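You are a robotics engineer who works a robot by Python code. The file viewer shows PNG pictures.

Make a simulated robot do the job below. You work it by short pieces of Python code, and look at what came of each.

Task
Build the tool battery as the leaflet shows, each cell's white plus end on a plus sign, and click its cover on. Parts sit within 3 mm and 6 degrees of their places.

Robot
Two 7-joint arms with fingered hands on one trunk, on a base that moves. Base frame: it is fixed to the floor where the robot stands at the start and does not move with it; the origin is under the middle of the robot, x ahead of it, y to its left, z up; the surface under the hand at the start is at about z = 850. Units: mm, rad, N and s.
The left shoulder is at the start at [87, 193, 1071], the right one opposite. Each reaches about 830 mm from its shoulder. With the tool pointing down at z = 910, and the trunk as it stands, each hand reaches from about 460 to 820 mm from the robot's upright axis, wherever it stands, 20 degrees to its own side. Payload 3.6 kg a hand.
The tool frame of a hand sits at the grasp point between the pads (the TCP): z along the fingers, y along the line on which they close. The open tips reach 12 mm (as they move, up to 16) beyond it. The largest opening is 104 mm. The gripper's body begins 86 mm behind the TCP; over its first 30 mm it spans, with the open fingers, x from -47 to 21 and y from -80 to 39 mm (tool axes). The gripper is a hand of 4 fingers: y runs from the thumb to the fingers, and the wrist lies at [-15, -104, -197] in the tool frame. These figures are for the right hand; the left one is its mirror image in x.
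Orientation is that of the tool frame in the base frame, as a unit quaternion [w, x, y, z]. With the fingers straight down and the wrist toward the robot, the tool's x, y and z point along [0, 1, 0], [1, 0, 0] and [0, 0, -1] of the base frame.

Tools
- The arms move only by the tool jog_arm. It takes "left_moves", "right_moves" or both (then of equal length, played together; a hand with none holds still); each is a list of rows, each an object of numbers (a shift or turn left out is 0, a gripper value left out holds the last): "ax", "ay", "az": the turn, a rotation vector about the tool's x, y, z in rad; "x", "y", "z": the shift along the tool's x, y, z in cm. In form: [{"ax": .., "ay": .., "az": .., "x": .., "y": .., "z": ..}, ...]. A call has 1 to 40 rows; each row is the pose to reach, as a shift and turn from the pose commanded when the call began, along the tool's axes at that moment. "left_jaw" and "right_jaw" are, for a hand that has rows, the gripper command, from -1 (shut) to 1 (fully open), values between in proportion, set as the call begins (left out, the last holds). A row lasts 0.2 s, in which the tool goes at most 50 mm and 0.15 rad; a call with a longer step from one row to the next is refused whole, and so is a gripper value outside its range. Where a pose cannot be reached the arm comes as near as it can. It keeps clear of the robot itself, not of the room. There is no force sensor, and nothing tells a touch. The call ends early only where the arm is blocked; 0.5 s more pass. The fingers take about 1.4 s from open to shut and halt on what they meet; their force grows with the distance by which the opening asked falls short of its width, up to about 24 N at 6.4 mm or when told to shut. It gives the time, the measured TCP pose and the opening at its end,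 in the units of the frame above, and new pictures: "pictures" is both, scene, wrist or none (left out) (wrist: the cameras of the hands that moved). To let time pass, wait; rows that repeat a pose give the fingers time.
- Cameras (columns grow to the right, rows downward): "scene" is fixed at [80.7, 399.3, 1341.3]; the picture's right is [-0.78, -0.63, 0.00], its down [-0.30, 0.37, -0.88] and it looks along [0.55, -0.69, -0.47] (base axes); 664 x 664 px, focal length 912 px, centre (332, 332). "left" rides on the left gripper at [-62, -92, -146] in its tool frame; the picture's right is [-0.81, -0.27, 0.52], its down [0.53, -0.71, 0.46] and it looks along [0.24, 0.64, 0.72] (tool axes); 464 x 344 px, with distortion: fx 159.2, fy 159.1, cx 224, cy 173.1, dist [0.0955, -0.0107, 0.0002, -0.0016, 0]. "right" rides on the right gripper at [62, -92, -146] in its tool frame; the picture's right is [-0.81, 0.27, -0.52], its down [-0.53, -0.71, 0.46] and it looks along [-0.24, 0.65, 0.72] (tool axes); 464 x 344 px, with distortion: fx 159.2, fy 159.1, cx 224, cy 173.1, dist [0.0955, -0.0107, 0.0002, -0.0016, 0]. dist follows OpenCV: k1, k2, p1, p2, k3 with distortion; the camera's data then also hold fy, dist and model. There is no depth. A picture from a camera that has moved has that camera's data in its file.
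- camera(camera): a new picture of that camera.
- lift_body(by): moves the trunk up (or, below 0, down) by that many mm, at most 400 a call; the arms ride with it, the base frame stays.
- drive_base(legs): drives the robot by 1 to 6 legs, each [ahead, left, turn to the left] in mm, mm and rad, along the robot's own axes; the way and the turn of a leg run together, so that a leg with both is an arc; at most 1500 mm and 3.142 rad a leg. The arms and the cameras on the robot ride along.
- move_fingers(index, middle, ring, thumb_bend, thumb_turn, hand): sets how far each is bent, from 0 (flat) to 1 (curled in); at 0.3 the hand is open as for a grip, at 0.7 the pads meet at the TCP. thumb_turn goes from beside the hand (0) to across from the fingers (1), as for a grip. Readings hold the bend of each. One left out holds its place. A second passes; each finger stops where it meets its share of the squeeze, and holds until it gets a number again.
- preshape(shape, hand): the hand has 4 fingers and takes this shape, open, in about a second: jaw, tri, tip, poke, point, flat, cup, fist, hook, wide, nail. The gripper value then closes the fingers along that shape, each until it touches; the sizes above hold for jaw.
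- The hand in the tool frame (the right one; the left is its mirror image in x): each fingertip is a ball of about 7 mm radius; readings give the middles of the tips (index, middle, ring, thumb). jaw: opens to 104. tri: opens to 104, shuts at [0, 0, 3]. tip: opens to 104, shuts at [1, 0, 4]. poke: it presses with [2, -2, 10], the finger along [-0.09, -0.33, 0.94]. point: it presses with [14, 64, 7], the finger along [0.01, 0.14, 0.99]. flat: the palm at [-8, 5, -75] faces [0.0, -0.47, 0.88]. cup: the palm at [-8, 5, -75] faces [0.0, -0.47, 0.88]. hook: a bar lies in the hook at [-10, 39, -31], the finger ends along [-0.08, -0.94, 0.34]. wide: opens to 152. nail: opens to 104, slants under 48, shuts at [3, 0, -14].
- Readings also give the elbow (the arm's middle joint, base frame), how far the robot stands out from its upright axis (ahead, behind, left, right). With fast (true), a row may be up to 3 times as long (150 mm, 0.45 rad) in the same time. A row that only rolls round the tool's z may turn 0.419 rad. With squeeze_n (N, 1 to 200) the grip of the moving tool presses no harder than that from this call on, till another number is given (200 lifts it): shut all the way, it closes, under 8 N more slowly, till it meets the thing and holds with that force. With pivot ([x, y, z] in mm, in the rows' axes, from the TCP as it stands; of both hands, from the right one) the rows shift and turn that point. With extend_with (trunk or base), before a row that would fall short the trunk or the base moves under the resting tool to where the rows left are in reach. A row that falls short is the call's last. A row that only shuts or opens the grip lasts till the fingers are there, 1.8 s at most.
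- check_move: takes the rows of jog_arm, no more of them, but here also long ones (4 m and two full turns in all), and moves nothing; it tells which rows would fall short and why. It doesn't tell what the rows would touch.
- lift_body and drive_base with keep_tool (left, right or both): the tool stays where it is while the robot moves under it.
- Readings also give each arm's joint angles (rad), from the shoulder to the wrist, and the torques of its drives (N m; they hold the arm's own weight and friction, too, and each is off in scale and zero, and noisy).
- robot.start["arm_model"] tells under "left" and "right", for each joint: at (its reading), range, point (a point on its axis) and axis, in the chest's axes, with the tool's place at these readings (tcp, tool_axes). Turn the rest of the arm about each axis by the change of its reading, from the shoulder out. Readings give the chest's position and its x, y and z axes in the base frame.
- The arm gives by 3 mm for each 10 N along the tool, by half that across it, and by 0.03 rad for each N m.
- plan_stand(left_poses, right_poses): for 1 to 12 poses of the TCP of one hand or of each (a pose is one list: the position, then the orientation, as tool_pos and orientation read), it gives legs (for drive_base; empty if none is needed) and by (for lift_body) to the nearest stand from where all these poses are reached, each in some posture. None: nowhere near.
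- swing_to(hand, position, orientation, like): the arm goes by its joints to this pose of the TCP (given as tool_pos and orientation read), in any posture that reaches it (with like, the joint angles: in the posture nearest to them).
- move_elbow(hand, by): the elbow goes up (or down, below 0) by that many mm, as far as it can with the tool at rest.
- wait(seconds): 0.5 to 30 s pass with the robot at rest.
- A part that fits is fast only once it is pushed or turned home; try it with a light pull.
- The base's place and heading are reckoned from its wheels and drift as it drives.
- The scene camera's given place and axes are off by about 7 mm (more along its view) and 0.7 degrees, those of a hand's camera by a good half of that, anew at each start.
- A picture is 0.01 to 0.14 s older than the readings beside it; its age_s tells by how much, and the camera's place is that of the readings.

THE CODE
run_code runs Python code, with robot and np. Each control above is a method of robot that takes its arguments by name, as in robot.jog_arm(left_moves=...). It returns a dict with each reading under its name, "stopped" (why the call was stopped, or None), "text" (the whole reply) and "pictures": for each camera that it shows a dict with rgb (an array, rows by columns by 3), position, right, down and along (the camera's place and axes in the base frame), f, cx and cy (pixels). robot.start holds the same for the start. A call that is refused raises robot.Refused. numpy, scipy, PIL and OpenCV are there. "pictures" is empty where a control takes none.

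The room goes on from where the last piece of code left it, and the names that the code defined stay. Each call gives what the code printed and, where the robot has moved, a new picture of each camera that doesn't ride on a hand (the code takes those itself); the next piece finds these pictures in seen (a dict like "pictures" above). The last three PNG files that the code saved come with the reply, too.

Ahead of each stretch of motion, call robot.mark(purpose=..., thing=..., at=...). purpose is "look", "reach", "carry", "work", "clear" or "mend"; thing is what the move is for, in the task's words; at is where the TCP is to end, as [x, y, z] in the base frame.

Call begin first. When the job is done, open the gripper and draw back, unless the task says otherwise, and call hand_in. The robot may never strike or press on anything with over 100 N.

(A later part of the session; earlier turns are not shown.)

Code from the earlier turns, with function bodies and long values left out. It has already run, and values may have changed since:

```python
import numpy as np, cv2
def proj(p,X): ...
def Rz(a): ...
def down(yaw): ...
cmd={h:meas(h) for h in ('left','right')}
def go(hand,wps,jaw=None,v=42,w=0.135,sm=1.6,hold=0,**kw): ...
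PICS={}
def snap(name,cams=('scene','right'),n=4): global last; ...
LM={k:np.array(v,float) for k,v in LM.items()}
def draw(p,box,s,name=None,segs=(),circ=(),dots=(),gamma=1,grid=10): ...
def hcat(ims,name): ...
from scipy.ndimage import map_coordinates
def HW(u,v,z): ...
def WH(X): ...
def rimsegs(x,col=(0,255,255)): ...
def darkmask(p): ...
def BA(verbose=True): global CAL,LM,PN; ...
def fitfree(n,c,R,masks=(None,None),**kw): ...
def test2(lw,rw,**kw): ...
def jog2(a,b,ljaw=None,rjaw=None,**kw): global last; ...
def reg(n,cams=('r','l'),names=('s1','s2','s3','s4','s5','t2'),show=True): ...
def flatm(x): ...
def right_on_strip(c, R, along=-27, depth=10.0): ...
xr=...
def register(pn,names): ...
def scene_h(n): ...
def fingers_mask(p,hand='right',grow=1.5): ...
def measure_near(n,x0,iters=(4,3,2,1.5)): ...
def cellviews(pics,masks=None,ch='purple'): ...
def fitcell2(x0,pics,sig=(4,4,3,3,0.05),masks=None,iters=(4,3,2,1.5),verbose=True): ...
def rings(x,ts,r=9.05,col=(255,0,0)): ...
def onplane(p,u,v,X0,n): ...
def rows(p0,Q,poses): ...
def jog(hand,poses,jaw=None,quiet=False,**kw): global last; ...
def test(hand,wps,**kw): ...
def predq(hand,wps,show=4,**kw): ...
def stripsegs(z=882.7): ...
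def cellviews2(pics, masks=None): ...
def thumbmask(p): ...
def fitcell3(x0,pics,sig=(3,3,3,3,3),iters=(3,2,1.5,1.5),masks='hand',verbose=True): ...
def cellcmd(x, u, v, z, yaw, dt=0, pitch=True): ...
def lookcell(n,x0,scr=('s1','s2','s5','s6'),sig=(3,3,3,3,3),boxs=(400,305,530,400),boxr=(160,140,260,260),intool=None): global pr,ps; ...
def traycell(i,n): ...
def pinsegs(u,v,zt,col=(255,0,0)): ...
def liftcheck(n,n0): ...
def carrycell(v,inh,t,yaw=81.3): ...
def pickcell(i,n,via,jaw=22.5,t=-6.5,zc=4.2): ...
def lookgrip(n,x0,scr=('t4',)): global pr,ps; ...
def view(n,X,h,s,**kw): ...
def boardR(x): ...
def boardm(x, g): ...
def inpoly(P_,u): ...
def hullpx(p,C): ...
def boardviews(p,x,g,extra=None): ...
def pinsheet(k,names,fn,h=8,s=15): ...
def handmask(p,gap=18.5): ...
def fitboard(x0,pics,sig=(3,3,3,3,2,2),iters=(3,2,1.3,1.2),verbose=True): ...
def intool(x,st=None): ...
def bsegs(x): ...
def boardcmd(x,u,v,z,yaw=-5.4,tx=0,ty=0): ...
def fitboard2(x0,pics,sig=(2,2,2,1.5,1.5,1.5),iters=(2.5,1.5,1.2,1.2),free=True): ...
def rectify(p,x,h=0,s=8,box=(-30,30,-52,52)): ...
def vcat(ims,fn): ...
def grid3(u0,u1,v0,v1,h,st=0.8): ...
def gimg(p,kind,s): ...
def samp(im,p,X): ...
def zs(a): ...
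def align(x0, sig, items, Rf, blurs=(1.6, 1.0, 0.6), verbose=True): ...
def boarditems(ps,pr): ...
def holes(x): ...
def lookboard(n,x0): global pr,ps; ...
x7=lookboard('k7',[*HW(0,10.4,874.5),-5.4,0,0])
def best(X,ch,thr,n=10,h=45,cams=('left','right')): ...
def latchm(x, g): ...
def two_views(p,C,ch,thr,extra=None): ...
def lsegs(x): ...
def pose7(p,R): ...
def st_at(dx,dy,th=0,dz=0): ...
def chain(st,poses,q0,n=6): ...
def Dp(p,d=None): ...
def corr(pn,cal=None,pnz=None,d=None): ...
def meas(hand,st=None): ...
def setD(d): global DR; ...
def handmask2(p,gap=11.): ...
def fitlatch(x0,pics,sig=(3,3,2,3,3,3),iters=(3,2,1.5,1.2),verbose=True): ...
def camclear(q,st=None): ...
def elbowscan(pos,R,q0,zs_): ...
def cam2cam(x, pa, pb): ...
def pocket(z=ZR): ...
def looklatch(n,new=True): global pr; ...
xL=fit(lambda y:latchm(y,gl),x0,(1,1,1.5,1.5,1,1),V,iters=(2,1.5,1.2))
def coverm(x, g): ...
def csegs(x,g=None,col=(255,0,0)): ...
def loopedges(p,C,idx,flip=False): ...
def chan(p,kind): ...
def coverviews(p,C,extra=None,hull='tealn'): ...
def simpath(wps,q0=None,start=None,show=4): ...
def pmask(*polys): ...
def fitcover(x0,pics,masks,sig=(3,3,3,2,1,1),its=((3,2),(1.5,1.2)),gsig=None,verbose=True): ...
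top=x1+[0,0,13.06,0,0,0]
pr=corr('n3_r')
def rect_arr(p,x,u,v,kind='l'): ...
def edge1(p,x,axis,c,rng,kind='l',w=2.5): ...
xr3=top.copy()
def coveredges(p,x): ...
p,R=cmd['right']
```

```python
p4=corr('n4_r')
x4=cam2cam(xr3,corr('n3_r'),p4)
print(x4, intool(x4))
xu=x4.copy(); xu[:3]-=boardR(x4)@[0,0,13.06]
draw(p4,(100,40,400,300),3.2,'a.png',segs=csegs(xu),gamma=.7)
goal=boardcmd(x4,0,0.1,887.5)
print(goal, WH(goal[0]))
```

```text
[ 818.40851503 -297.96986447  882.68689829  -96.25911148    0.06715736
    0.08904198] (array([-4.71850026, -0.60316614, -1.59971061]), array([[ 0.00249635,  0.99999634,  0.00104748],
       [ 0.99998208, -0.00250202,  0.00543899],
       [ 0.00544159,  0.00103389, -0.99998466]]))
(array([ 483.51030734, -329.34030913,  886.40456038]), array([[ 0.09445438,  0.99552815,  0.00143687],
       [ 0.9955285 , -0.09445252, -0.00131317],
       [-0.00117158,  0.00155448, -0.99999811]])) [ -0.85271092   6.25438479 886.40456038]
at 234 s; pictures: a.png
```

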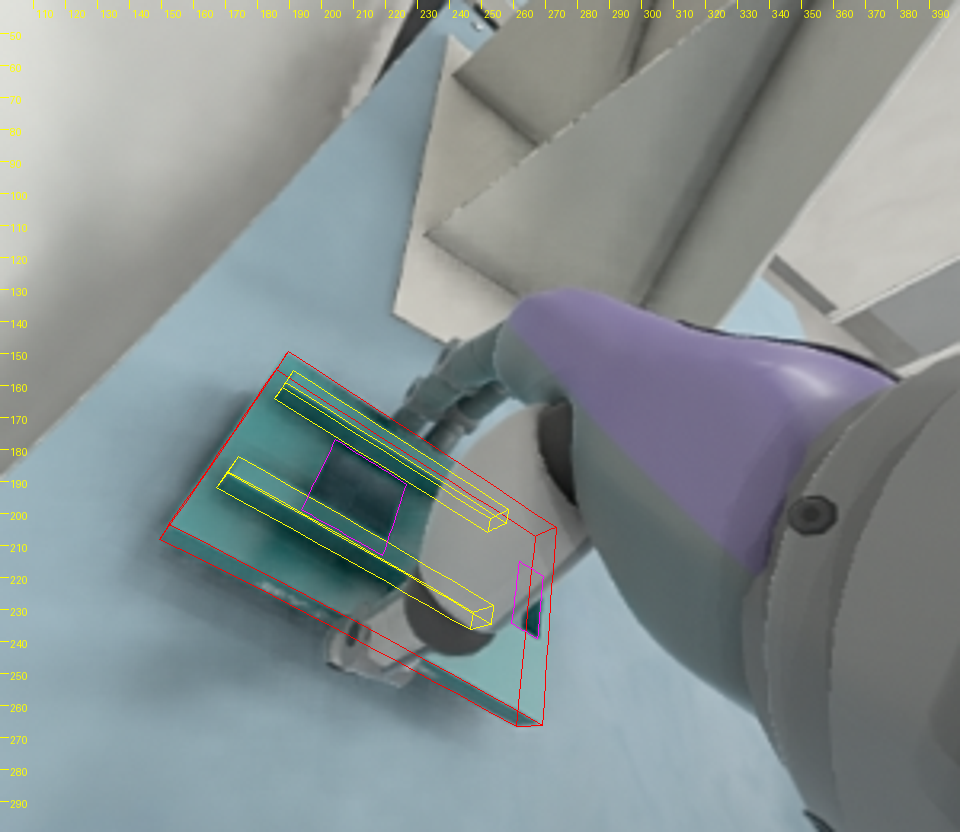

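```python
pc=cmd['right'][0]
hover=HW(0,4.5,921)
wps=[(pc+[-8,2,22],down(-95),25),((740,-290,925),down(-70)),((560,-325,930),down(-12)),(hover,down(-5.4),25)]
print(cmd['right'][1].round(3), down(-96.28).round(3))
test('right',wps)
q=simpath(wps);print(camclear(q))
```

```text
[[ 0.994 -0.109  0.   ]
 [-0.109 -0.994  0.   ]
 [ 0.     0.    -1.   ]] [[ 0.994 -0.109  0.   ]
 [-0.109 -0.994  0.   ]
 [ 0.     0.    -1.   ]]
17 rows: every row is in reach
   0 [ 1.89  0.54 -0.81  0.92  0.3  -1.99  1.61] 0.0 [ 539. -220. 1015.]
   4 [ 1.94  1.02 -1.11  1.65  0.8  -1.95  1.61] 0.0 [ 450. -329. 1044.]
   8 [ 1.86  1.5  -1.07  2.11  1.03 -1.57  1.27] 0.0 [ 314. -386. 1072.]
   12 [ 1.91  1.99 -1.19  2.26  1.39 -1.07  0.62] 0.0 [ 171. -373. 1109.]
   16 [ 2.    2.27 -1.32  2.35  1.6  -0.95  0.23] 0.0 [  90. -333. 1110.]
  leaflet 81
(np.float64(93.0), np.float64(93.0))
at 234 s; pictures: scene
```

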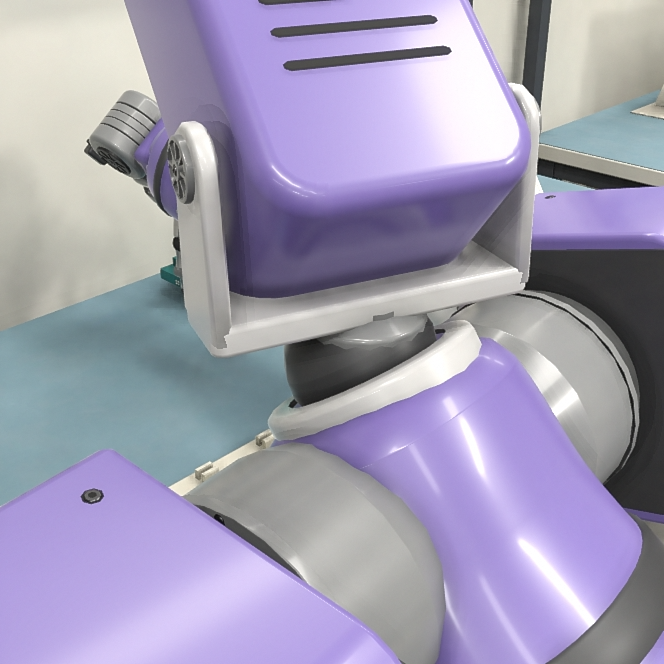

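```python
robot.mark(purpose='carry',thing='cover',at=[float(a) for a in HW(0,4.5,886.4).round()])
go('right',wps,v=35,w=0.115)
snap('o1',('right',))
p=corr('o1_r')
xa=cam2cam(xr3,corr('n3_r'),p)
xu=xa.copy(); xu[:3]-=boardR(xa)@[0,0,13.06]
print(xa,WH(xa[:3]))
draw(p,(100,60,380,320),3.4,'a.png',segs=csegs(xu),dots=[LM[k] for k in('s1','s2','s3','s4','s5','s6','s7','s8')],gamma=.7)
draw(p,(100,60,380,320),3.4,'b.png',gamma=.7)
```

```text
t=238.4 stop=None pos=[ 483.97274912 -333.41025888  921.7       ] err=[-0.2 -2.2  0.7] roterr=[-0.15  0.17  0.36] yaw=-5.0 w=74.4
  q [1.824, 2.279, -1.237, 2.339, 1.632, -0.834, 0.239] tq [-0.79, 4.63, 6.09, 0.07, -0.17, 0.44, 0.04] elb [96.2, -334.6, 1142.8] chest [248.8, 115.7, 1083.5]
  tips [[8.1, 45.1, 3.8], [-7.6, 45.8, 3.3], [-25.6, -4.4, -64.6], [0.5, -42.5, 3.3]] [0.4, 0.4, 1.0, 0.43, 0.99]
[ 484.09149133 -338.39527702  921.64957604   -5.02252496   -0.23455775
    0.33214436] [  0.57760214  -2.70577273 921.64957604]
at 238 s; pictures: scene, a.png, b.png
```

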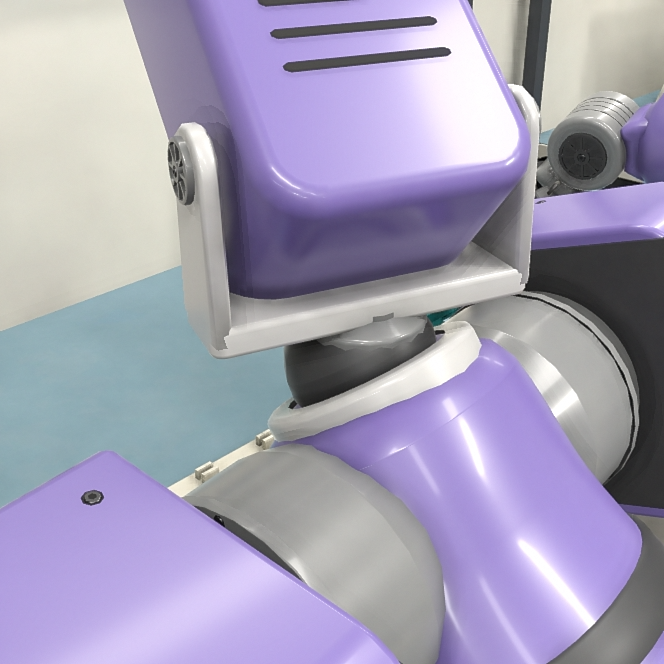

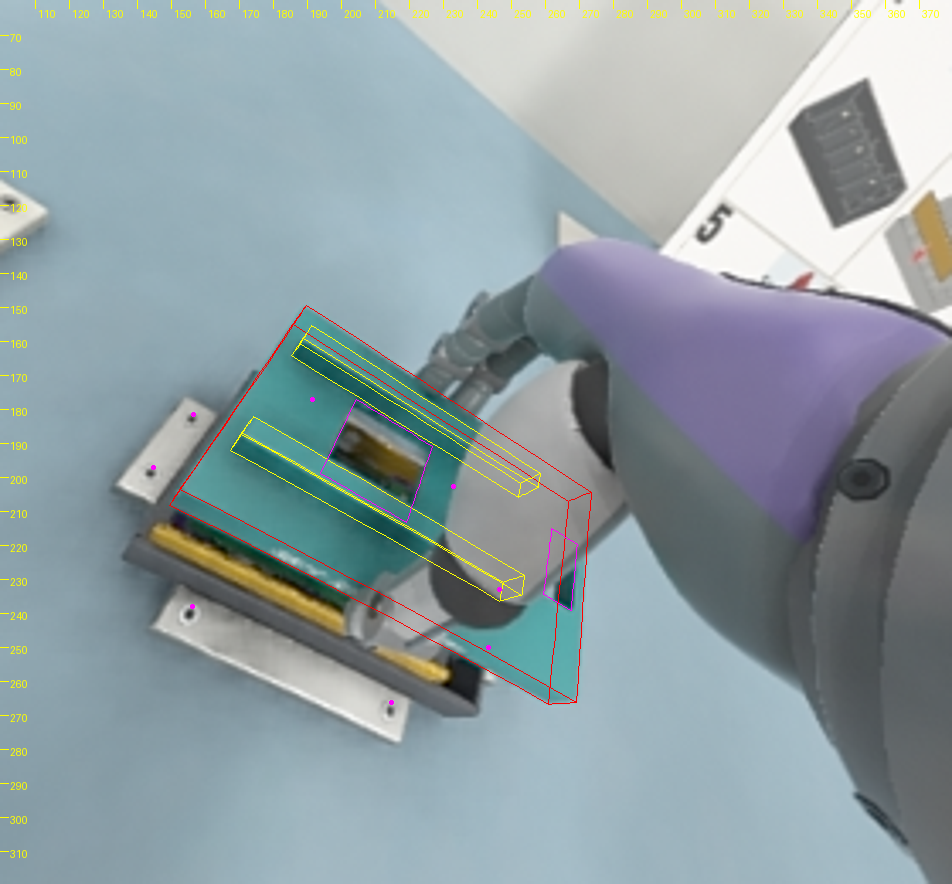

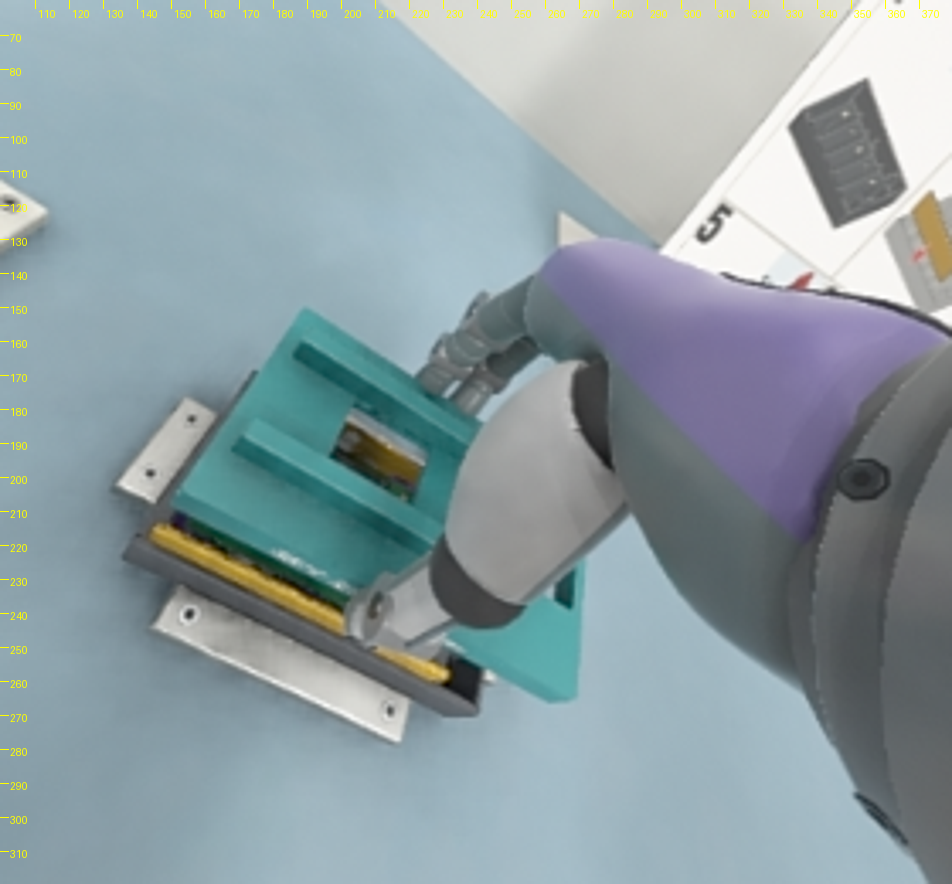

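```python
p=register('o1_r',['s1','s2','s3','s4'])
xa=cam2cam(xr3,corr('n3_r'),p)
print(xa.round(2),WH(xa[:3]).round(2))
print(coveredges(p,xa))
print(coveredges(corr('n3_r'),xr3))
xu=xa.copy(); xu[:3]-=boardR(xa)@[0,0,13.06]
print(xr, xL, x7)
draw(p,(120,140,290,290),5.6,'a.png',segs=csegs(xu)+rimsegs(xr)+lsegs(xL)+bsegs(x7),dots=[LM[k] for k in('s1','s2','s3','s4')],gamma=.7)
vcat([rectify(p,xa,0,7,(-50,50,-75,75)),rectify(corr('n3_r'),xr3,0,7,(-50,50,-75,75))]).save('b.png') if True else 0
```

```text
o1_r [2.4 0.2 0. ] res [-0.0, 0.1, -0.0, -0.1, 0.1, -0.1, -0.0, -0.2]
[ 486.46 -338.16  921.66   -5.     -0.23    0.27] [  2.92  -2.25 921.66]
{'far': [38.98, 38.99], 'near': [-39.54, -41.47, -39.55], 'left': [71.91, 71.34, 69.52], 'right': [-69.14], 'win': [37.58, 4.82], 'slot': [-12.82, -64.8]}
{'far': [39.3, 39.34], 'near': [-39.56, -39.45, -39.16], 'left': [69.16, 69.35, 69.46], 'right': [-66.26], 'win': [37.4, 5.44], 'slot': [-12.26, -65.02]}
[ 483.77095356 -335.64717115  874.39232567   -5.39719039   38.8693011
   36.99306598   31.97612871   69.70331405   67.05344498   63.88287235
  -44.06727763  -47.17952955  -50.42861497  -67.92766057  -67.82239725] [ 478.08152246 -393.89013401  854.46270116   -5.30099104    0.00987325
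   -0.17558741] [ 483.89394959 -325.58519269  874.28795977   -5.26499901    0.2650826
    0.09969082]
Traceback (most recent call last):
  File "code179", line 9, in <module>
    vcat([rectify(p,xa,0,7,(-50,50,-75,75)),rectify(corr('n3_r'),xr3,0,7,(-50,50,-75,75))]).save('b.png') if True else 0
    ~~~~^^^^^^^^^^^^^^^^^^^^^^^^^^^^^^^^^^^^^^^^^^^^^^^^^^^^^^^^^^^^^^^^^^^^^^^^^^^^^^^^^^^
TypeError: vcat() missing 1 required positional argument: 'fn'
at 238 s; pictures: a.png
```

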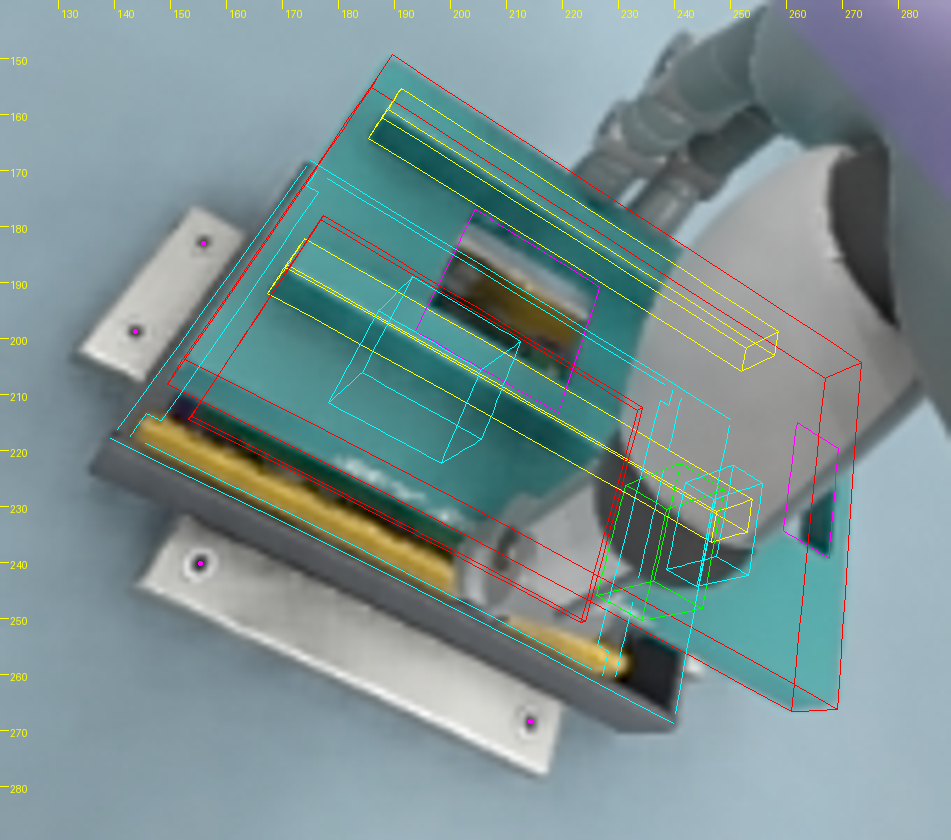

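```python
vcat([rectify(p,xa,0,6,(-48,48,-78,78)),rectify(corr('n3_r'),xr3,0,6,(-48,48,-78,78))],'b.png')
pr=corr('n3_r')
# align on cover-only features: rails' ends, slot, near right corner
G1=grid3(-30,36,40,66,0); G2=grid3(-36,-2,-67,-55,0)
xb=align(xa,[2,2,.5,1,.3,.3],[(pr,xr3,p,G1,'l',1),(pr,xr3,p,G2,'l',1)],boardR)
print(WH(xb[:3]))
```

```text
x [486.04, -338.13, 922.04, -5.19, -0.3, 0.42] sd [0.23, 0.31, 0.34, 0.2, 0.26, 0.27] ncc [0.93, 0.97]
[  2.49614306  -2.25322954 922.03761002]
at 238 s; pictures: b.png
```

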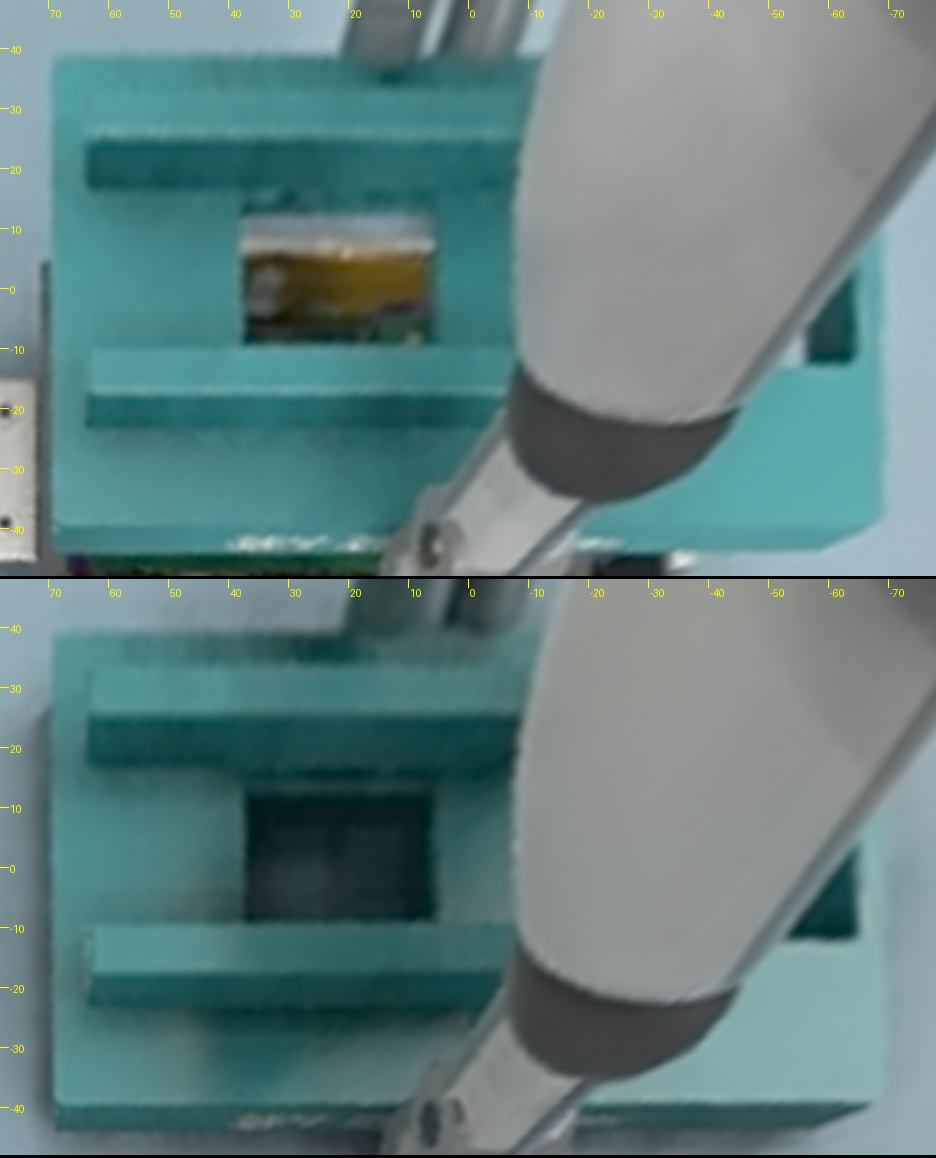

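```python
xm=(xa+xb)/2
g=boardcmd(xm,0,0.1,905.5)
print(g[0],WH(g[0]))
go('right',[(g[0]+[0,0,10],g[1],8),(g[0],g[1],8)],sm=1.0)
snap('o2',('right',))
def cm(pn,names=('s1','s2','s3','s4'),x0=None):
    p=register(pn,list(names))
    xa=cam2cam(xr3,corr('n3_r'),p)
    xb=align(xa if x0 is None else x0,[2,2,.5,1,.3,.3],[(pr,xr3,p,G1,'l',1),(pr,xr3,p,G2,'l',1)],boardR)
    print('carried',WH(xa[:3]).round(2),xa[3:].round(2),'aligned',WH(xb[:3]).round(2),xb[3:].round(2))
    return p,xa,xb
p,xa,xb=cm('o2_r')
xu=xa.copy(); xu[:3]-=boardR(xa)@[0,0,13.06]
draw(p,(120,140,290,290),5.6,'a.png',segs=csegs(xu)+rimsegs(xr)+lsegs(xL)+bsegs(x7),gamma=.7)
draw(p,(120,140,290,290),5.6,'b.png',gamma=.7)
```

```text
[ 481.76281071 -328.55909325  904.66672266] [ -2.66594092   6.86776856 904.66672266]
t=239.5 stop=None pos=[ 480.27799074 -330.40380574  904.8       ] err=[-1.5 -1.8  0.1] roterr=[-0.08  0.2   0.09] yaw=-5.6 w=74.4
  q [1.817, 2.286, -1.299, 2.363, 1.574, -0.778, 0.272] tq [-0.79, 4.94, 5.93, 0.22, -0.28, 0.6, 0.1] elb [96.6, -332.7, 1144.6] chest [248.8, 115.7, 1083.5]
  tips [[8.1, 45.1, 3.8], [-7.6, 45.8, 3.3], [-25.6, -4.4, -64.6], [0.5, -42.5, 3.3]] [0.4, 0.4, 1.0, 0.43, 0.99]
o2_r [ 2.   0.3 -0.2] res [-0.0, 0.1, -0.1, 0.0, 0.1, -0.0, -0.0, -0.3]
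x [483.24, -335.32, 906.76, -5.61, 0.16, 0.22] sd [0.24, 0.31, 0.34, 0.22, 0.26, 0.27] ncc [0.93, 0.89]
carried [ -0.08   0.7  906.25] [-5.54  0.22  0.1 ] aligned [ -0.56   0.27 906.76] [-5.61  0.16  0.22]
at 240 s; pictures: scene, a.png, b.png
```

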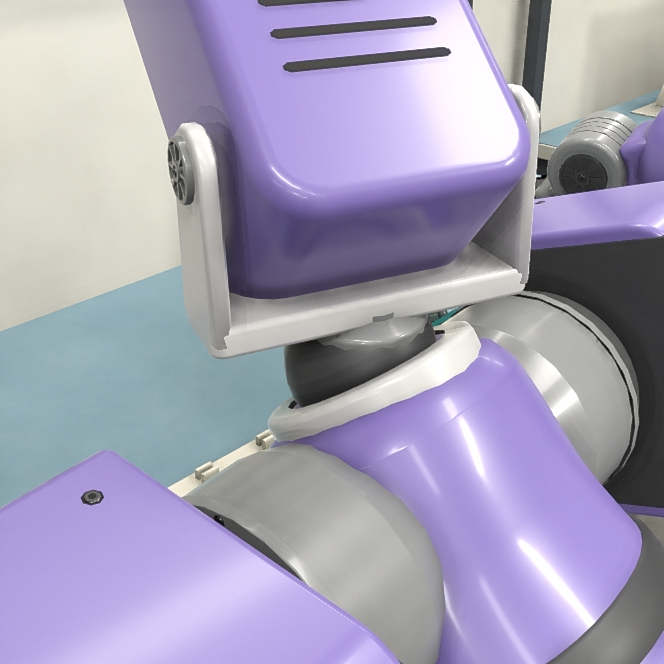

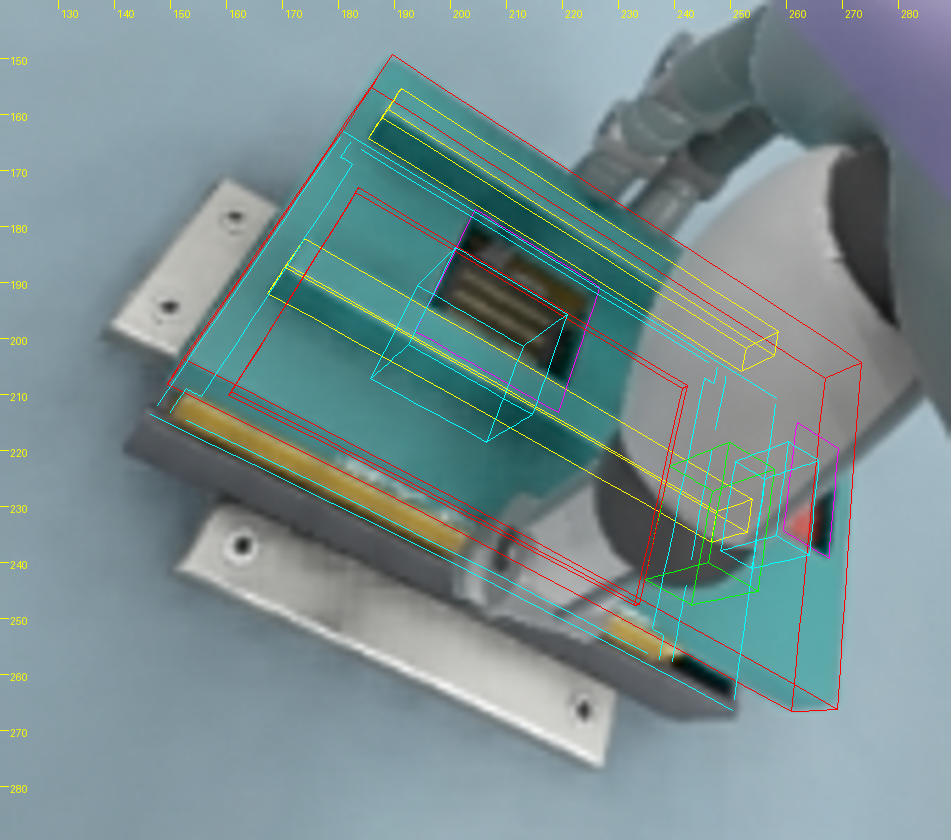

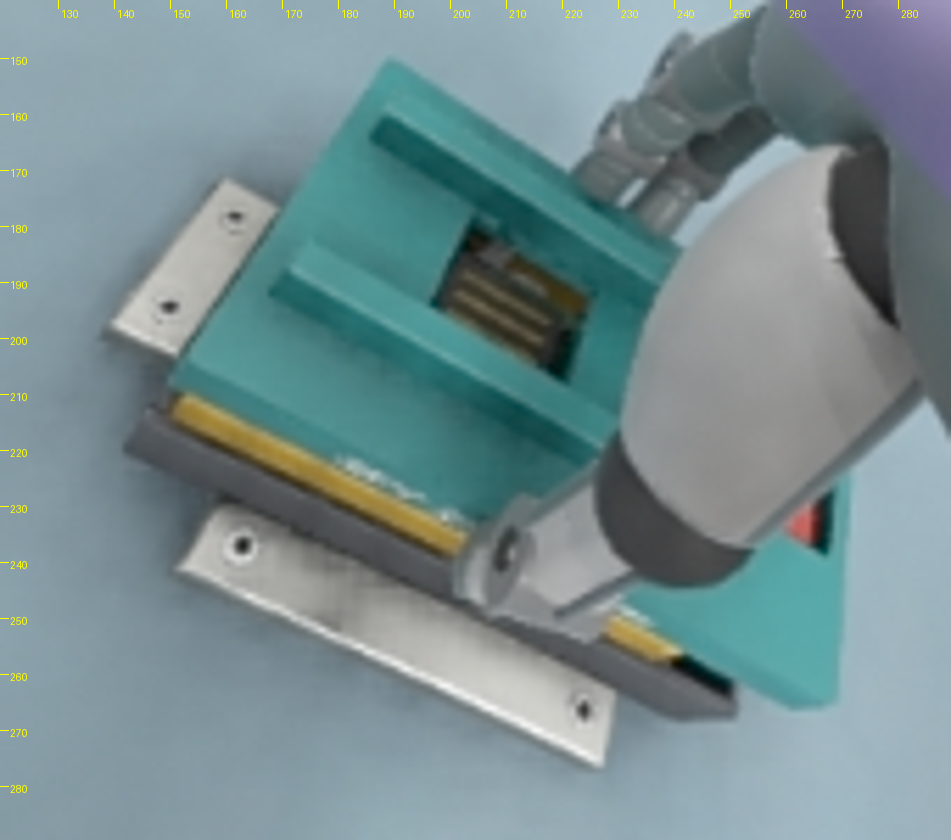

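```python
xm=(xa+xb)/2
g=boardcmd(xm,-0.05,0.15,896.8)
print(g[0],WH(g[0]))
go('right',[(g[0],g[1],3.5)],sm=1.0)
snap('o3',('right',))
p,xa,xb=cm('o3_r')
xu=xa.copy(); xu[:3]-=boardR(xa)@[0,0,13.06]
draw(p,(120,140,290,290),5.6,'a.png',segs=csegs(xu)+rimsegs(xr)+lsegs(xL)+bsegs(x7),gamma=.7)
draw(p,(120,140,290,290),5.6,'b.png',gamma=.7)
```

```text
[ 481.98342623 -328.93010642  894.93102544] [ -2.41140618   6.51915123 894.93102544]
t=240.8 stop=None pos=[ 481.77851206 -330.10642419  896.        ] err=[-0.2 -1.2  1.1] roterr=[-0.21  0.03 -0.16] yaw=-5.7 w=74.4
  q [1.812, 2.285, -1.335, 2.372, 1.525, -0.744, 0.293] tq [-0.43, 5.07, 6.16, 0.54, -0.27, 0.5, 0.04] elb [96.5, -331.1, 1142.3] chest [248.8, 115.7, 1083.5]
  tips [[8.1, 45.1, 3.8], [-7.6, 45.8, 3.3], [-25.6, -4.4, -64.6], [0.5, -42.5, 3.3]] [0.4, 0.4, 1.0, 0.43, 0.99]
o3_r [ 1.9 -0.3 -0.8] res [-0.1, 0.4, 0.2, 0.1, 0.0, -0.1, -0.2, -0.4]
x [483.42, -333.6, 896.38, -6.14, -0.02, -0.19] sd [0.23, 0.33, 0.35, 0.21, 0.26, 0.28] ncc [0.94, 0.9]
carried [ -0.11   0.82 896.88] [-5.51 -0.18 -0.26] aligned [ -0.54   2.01 896.38] [-6.14 -0.02 -0.19]
at 241 s; pictures: scene, a.png, b.png
```

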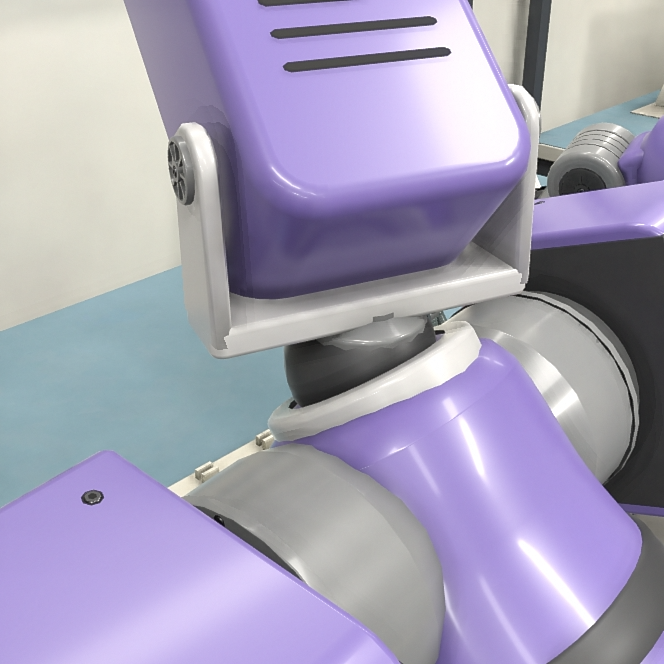

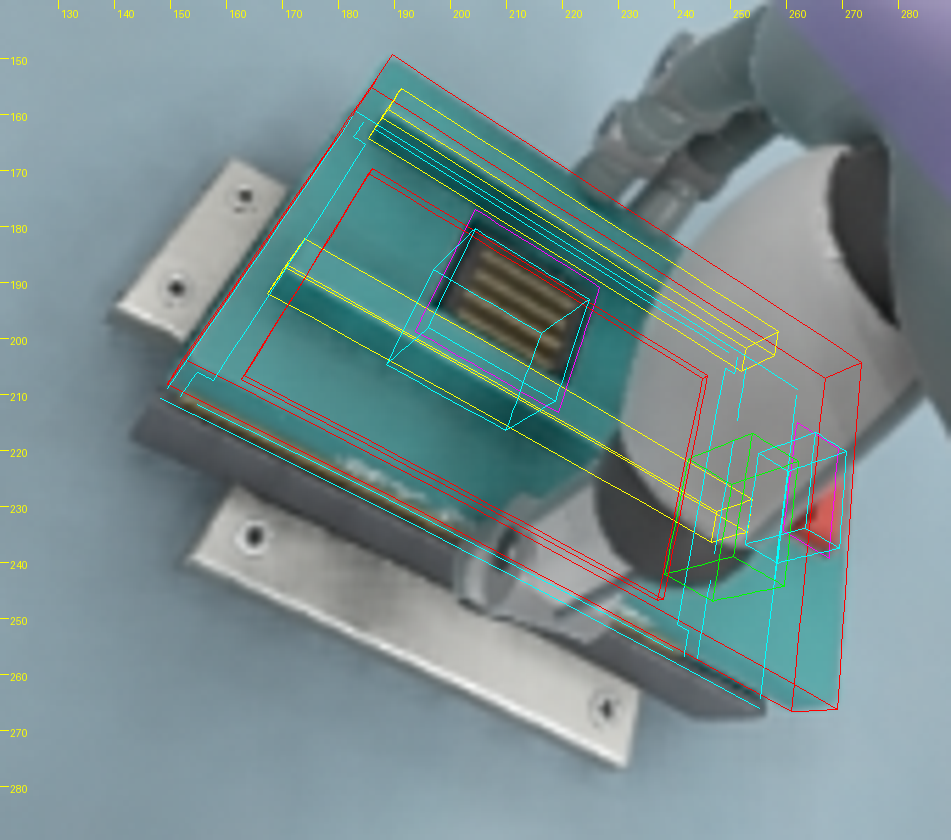

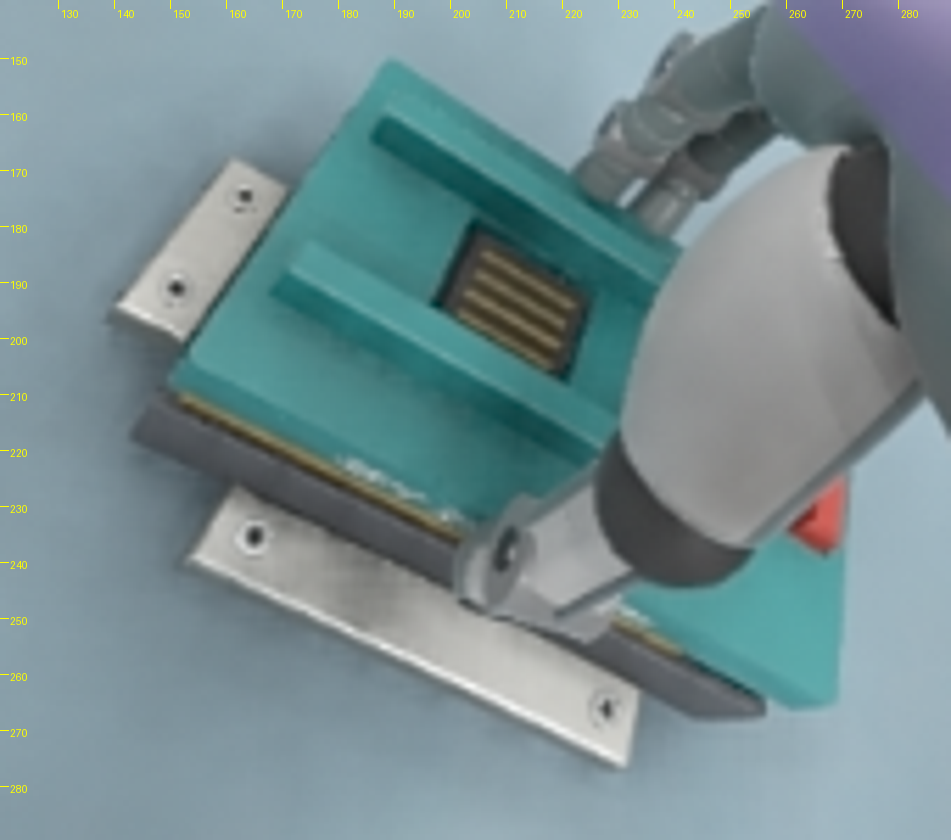

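```python
pc,Rc_=cmd['right']
g=pc+Rz(-5.4)@[0.1,-0.5,-8.9]
go('right',[(g,Rc_,3)],sm=1.0)
snap('o4',('right',))
G2=grid3(-36,-20,-67,-45,0)
p,xa,xb=cm('o4_r')
xu=xa.copy(); xu[:3]-=boardR(xa)@[0,0,13.06]
draw(p,(120,140,290,290),5.6,'a.png',segs=csegs(xu)+rimsegs(xr),gamma=.7)
draw(p,(120,140,290,290),5.6,'b.png',gamma=.7)
```

```text
t=242.1 stop=None pos=[ 481.680083   -329.20625102  888.3       ] err=[-0.4  0.2  2.3] roterr=[-0.22 -0.13 -0.09] yaw=-5.6 w=72.5
  q [1.806, 2.281, -1.361, 2.372, 1.497, -0.719, 0.302] tq [-1.54, 4.4, 4.75, 0.29, -0.46, 0.41, -0.05] elb [95.5, -333.2, 1142.0] chest [248.4, 116.1, 1083.6]
  tips [[8.0, 45.0, 3.9], [-9.4, 45.0, 4.0], [-24.3, -3.9, -65.3], [1.1, -44.2, 3.0]] [0.4, 0.41, 1.0, 0.44, 0.99]
o4_r [1.7 0.2 0.2] res [-0.1, 0.0, -0.1, 0.0, 0.1, -0.1, 0.1, -0.1]
x [482.61, -333.77, 888.86, -7.73, -0.12, -0.46] sd [0.21, 0.31, 0.35, 0.21, 0.28, 0.27] ncc [0.94, 0.92]
carried [  0.19   0.71 888.79] [-5.46 -0.15 -0.39] aligned [ -1.33   1.76 888.86] [-7.73 -0.12 -0.46]
at 242 s; pictures: scene, a.png, b.png
```

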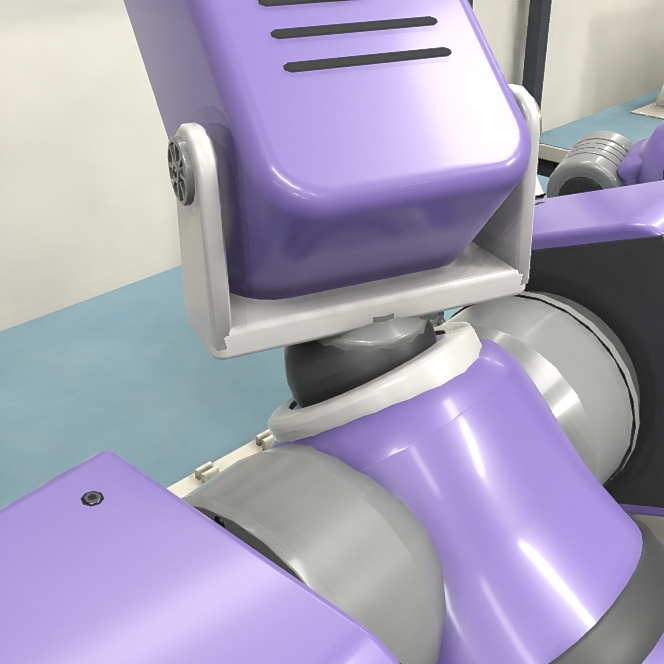

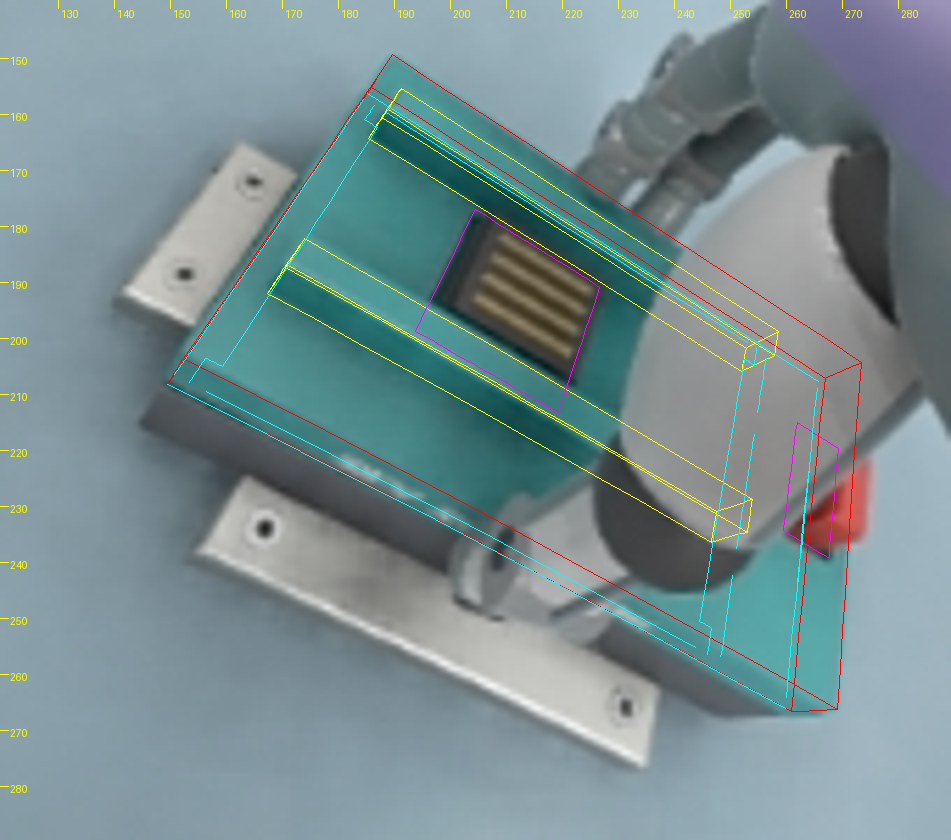

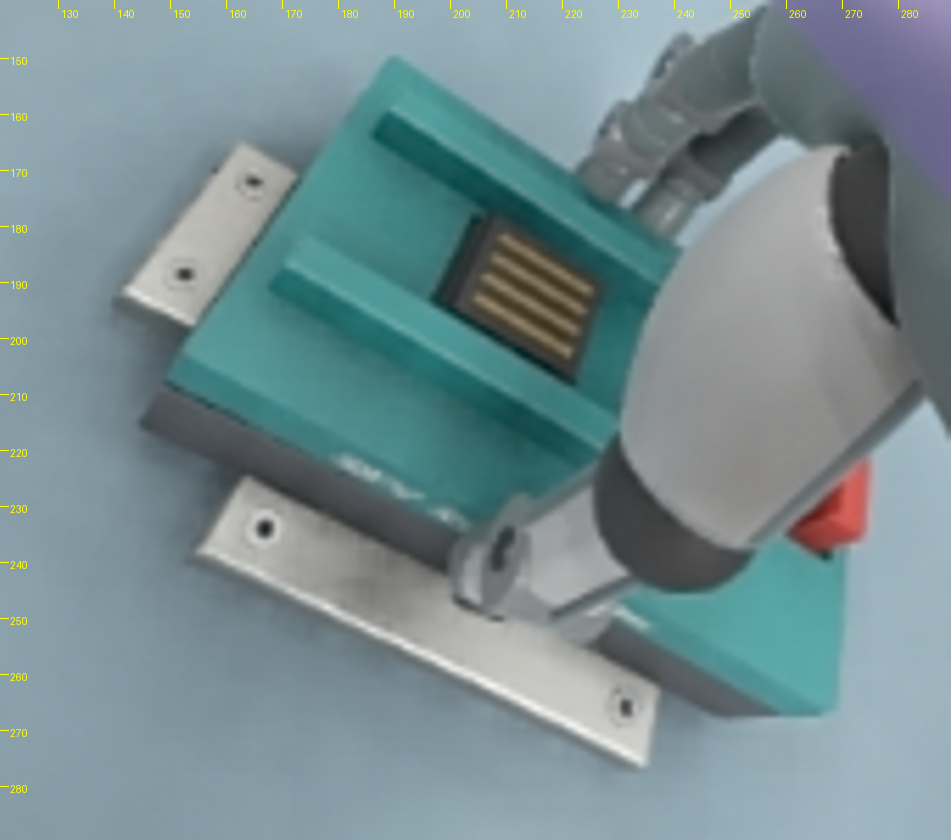

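```python
xt=np.r_[HW(0,0.1,887.5),-5.4,0,0]
print(coveredges(p,xa)); print(coveredges(p,xt))
vcat([rectify(p,xa,0,6,(-54,48,-78,78)),rectify(corr('o1_r'),cam2cam(xr3,corr('n3_r'),corr('o1_r')),0,6,(-54,48,-78,78))],'b.png')
a=draw(PICS['o3_r'],(135,140,285,280),3.3,gamma=.7);b=draw(PICS['o4_r'],(135,140,285,280),3.3,gamma=.7)
hcat([a,b],'a.png')
```

```text
{'far': [39.83, 39.53], 'near': [-39.05, -41.37, -40.41], 'left': [71.0, 70.72, 69.43], 'right': [-69.46], 'win': [37.76, 3.81], 'slot': [-13.73, -65.56]}
{'far': [41.35, 41.11], 'near': [-38.45, -40.79, -39.83], 'left': [71.64, 71.38, 70.04], 'right': [-70.02], 'win': [38.15, 3.84], 'slot': [-12.81, -66.13]}
at 242 s; pictures: b.png, a.png
```

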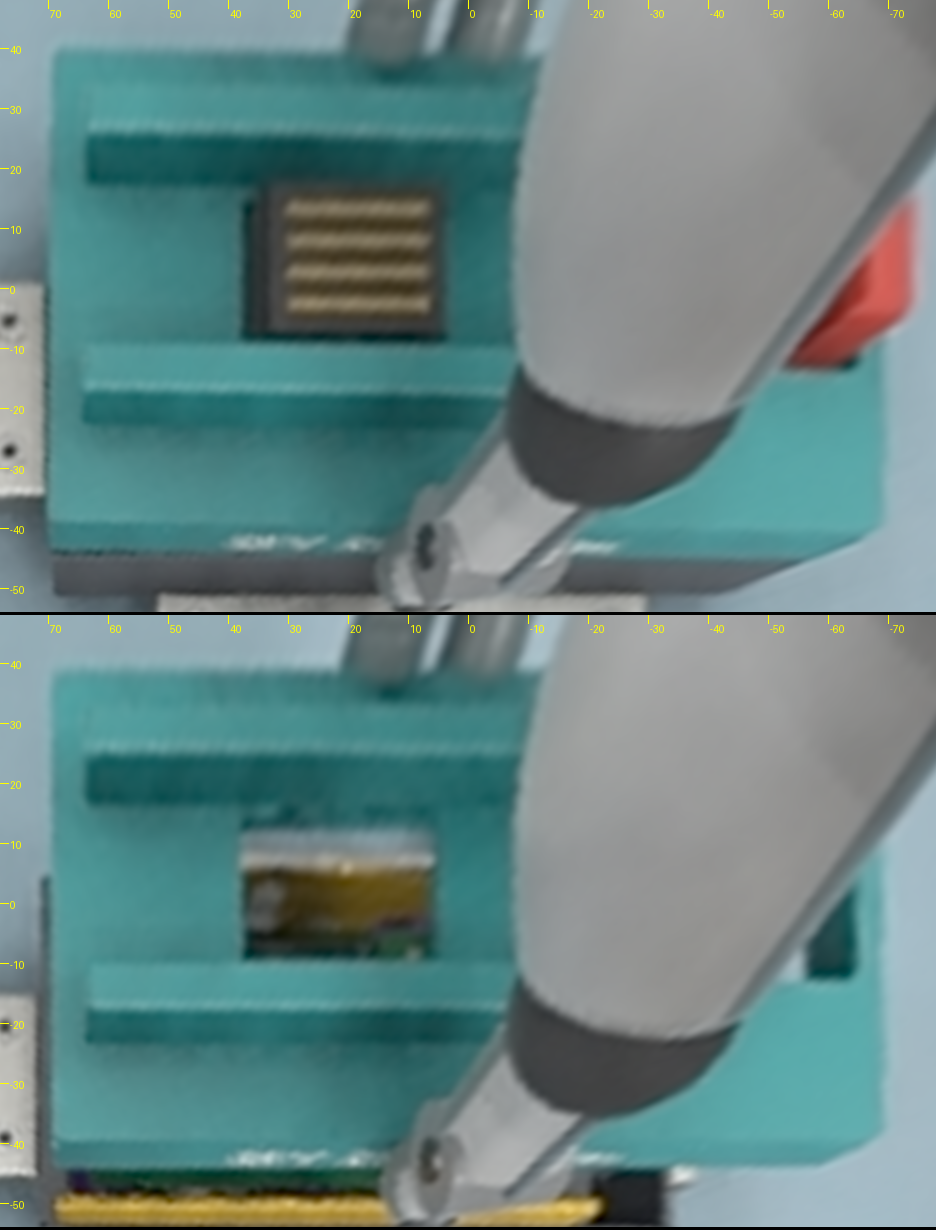

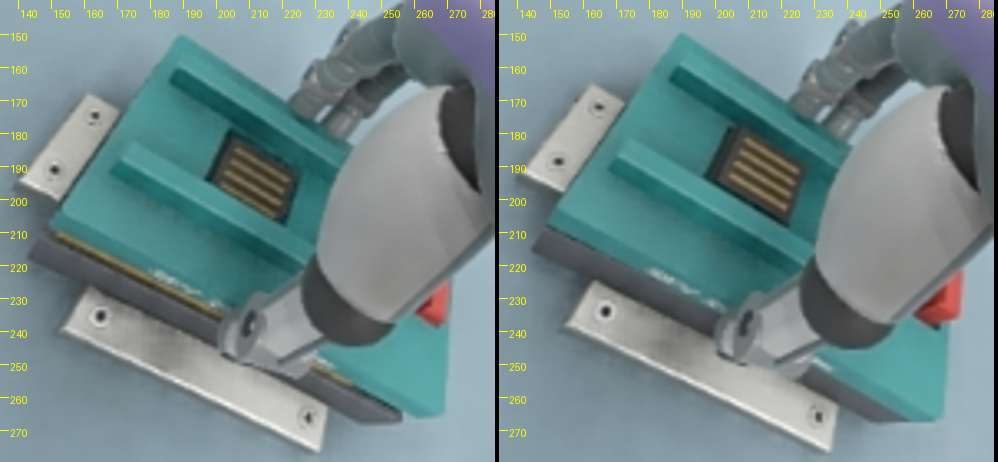

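```python
p3=corr('o3_r');x3=cam2cam(xr3,corr('n3_r'),p3)
def gside(v0,v1,h0,h1,u=-39.4,st=0.8):
    v,h=np.meshgrid(np.arange(v0,v1,st),np.arange(h0,h1,st));return np.c_[np.full(v.size,u),v.ravel(),h.ravel()]
Ga=grid3(-28,44,44,67,0)              # rails' left ends, far edge
Gb=np.r_[gside(12,42,-9,0),grid3(-39,-33,12,42,0)]   # text on the near side
Gc=grid3(-37,-18,-75,-62,0)          # right end against the table
Gd=grid3(12,45,62,76,0)              # far left corner against the table
Ge=grid3(-26,-6,0,44,0)
Gf=grid3(22,33,-4,44,0)
Gg=gside(-50,-36,-9,-1)
def cfit(p,x0,pr_=p3,xr_=x3,use=(0,1,2,3,4,5,6)):
    Gs=[Ga,Gb,Gc,Gd,Ge,Gf,Gg]
    x=align(x0,[3,3,3,2,2,2],[(pr_,xr_,p,Gs[i],'l',1) for i in use],boardR)
    print('  housing frame',WH(x[:3]).round(2),x[3:].round(2));return x
pp=corr('o2_r');cfit(pp,cam2cam(xr3,corr('n3_r'),pp));print(WH(cam2cam(xr3,corr('n3_r'),pp)[:3]),cam2cam(xr3,corr('n3_r'),pp)[3:])
x4=cfit(p,xa)
for c in([39,69],[39,-69],[-39,69],[-39,-69]): print(c,WH(x4[:3]+boardR(x4)@[*c,-13.06]).round(1))
```

```text
x [484.01, -335.12, 905.86, -5.66, -0.09, -0.36] sd [0.11, 0.16, 0.21, 0.13, 0.25, 0.28] ncc [1.0, 0.98, 1.0, 0.99, 0.94, 1.0, 0.95]
  housing frame [  0.19   0.55 905.86] [-5.66 -0.09 -0.36]
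[ -0.08149355   0.69700934 906.25288847] [-5.54163456  0.22133876  0.09984799]
x [483.28, -334.67, 889.71, -6.31, -0.22, -0.77] sd [0.13, 0.17, 0.23, 0.13, 0.25, 0.3] ncc [1.0, 0.98, 1.0, 0.99, 0.93, 0.99, 0.96]
  housing frame [ -0.58   0.92 889.71] [-6.31 -0.22 -0.77]
[39, 69] [ 39.7  69.2 876.9]
[39, -69] [ 37.5 -68.7 877.4]
[-39, 69] [-38.3  70.5 875.9]
[-39, -69] [-40.5 -67.5 876.4]
at 242 s; pictures: none, as the robot has not moved
```

```python
robot.mark(purpose='work',thing='cover',at=[float(a) for a in HW(0,5,886).round()])
pc,Rc_=cmd['right'];P_touch=(pc.copy(),Rc_.copy())
R2=Rz(0.4)@Rc_
g=pc+Rz(-5.4)@[0.3,-0.3,-7.0]
go('right',[(g,R2,1.8)],sm=1.0,jaw=-1,squeeze_n=20)
snap('o5',('right',))
p=register('o5_r',['s1','s2','s3','s4'])
x5=cfit(p,x4-[0,0,1,0,0,0])
for c in([39,69],[39,-69],[-39,69],[-39,-69]): print(c,WH(x5[:3]+boardR(x5)@[*c,-13.06]).round(1))
a=draw(PICS['o4_r'],(135,140,285,280),3.3,gamma=.7);b=draw(PICS['o5_r'],(135,140,285,280),3.3,gamma=.7)
hcat([a,b],'a.png')
draw(p,(120,140,290,290),5.6,'b.png',gamma=.7)
```

```text
t=243.4 stop=None pos=[ 481.07711686 -330.90520124  886.8       ] err=[-1.2 -1.1  7.8] roterr=[-0.07 -0.46 -0.32] yaw=-5.5 w=69.1
  q [1.833, 2.271, -1.4, 2.368, 1.468, -0.717, 0.305] tq [-3.87, 3.26, 1.14, 1.78, -0.32, -0.48, -0.11] elb [97.3, -335.0, 1138.5] chest [246.6, 116.1, 1085.9]
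  tips [[9.4, 43.9, 4.0], [-8.0, 43.8, 3.1], [-24.3, -3.9, -65.3], [0.6, -43.7, 2.5]] [0.41, 0.41, 1.0, 0.47, 0.99]
o5_r [ 1.  -0.3  0. ] res [-0.1, 0.1, -0.0, 0.1, 0.1, -0.1, 0.1, -0.1]
x [483.49, -334.85, 889.46, -6.16, -0.18, -0.93] sd [0.14, 0.18, 0.24, 0.14, 0.26, 0.31] ncc [0.99, 0.98, 0.99, 0.99, 0.92, 0.99, 0.95]
  housing frame [ -0.35   0.77 889.46] [-6.16 -0.18 -0.93]
[39, 69] [ 39.8  69.2 876.8]
[39, -69] [ 37.9 -68.8 877.3]
[-39, 69] [-38.2  70.2 875.5]
[-39, -69] [-40.1 -67.8 876. ]
at 243 s; pictures: scene, a.png, b.png
```

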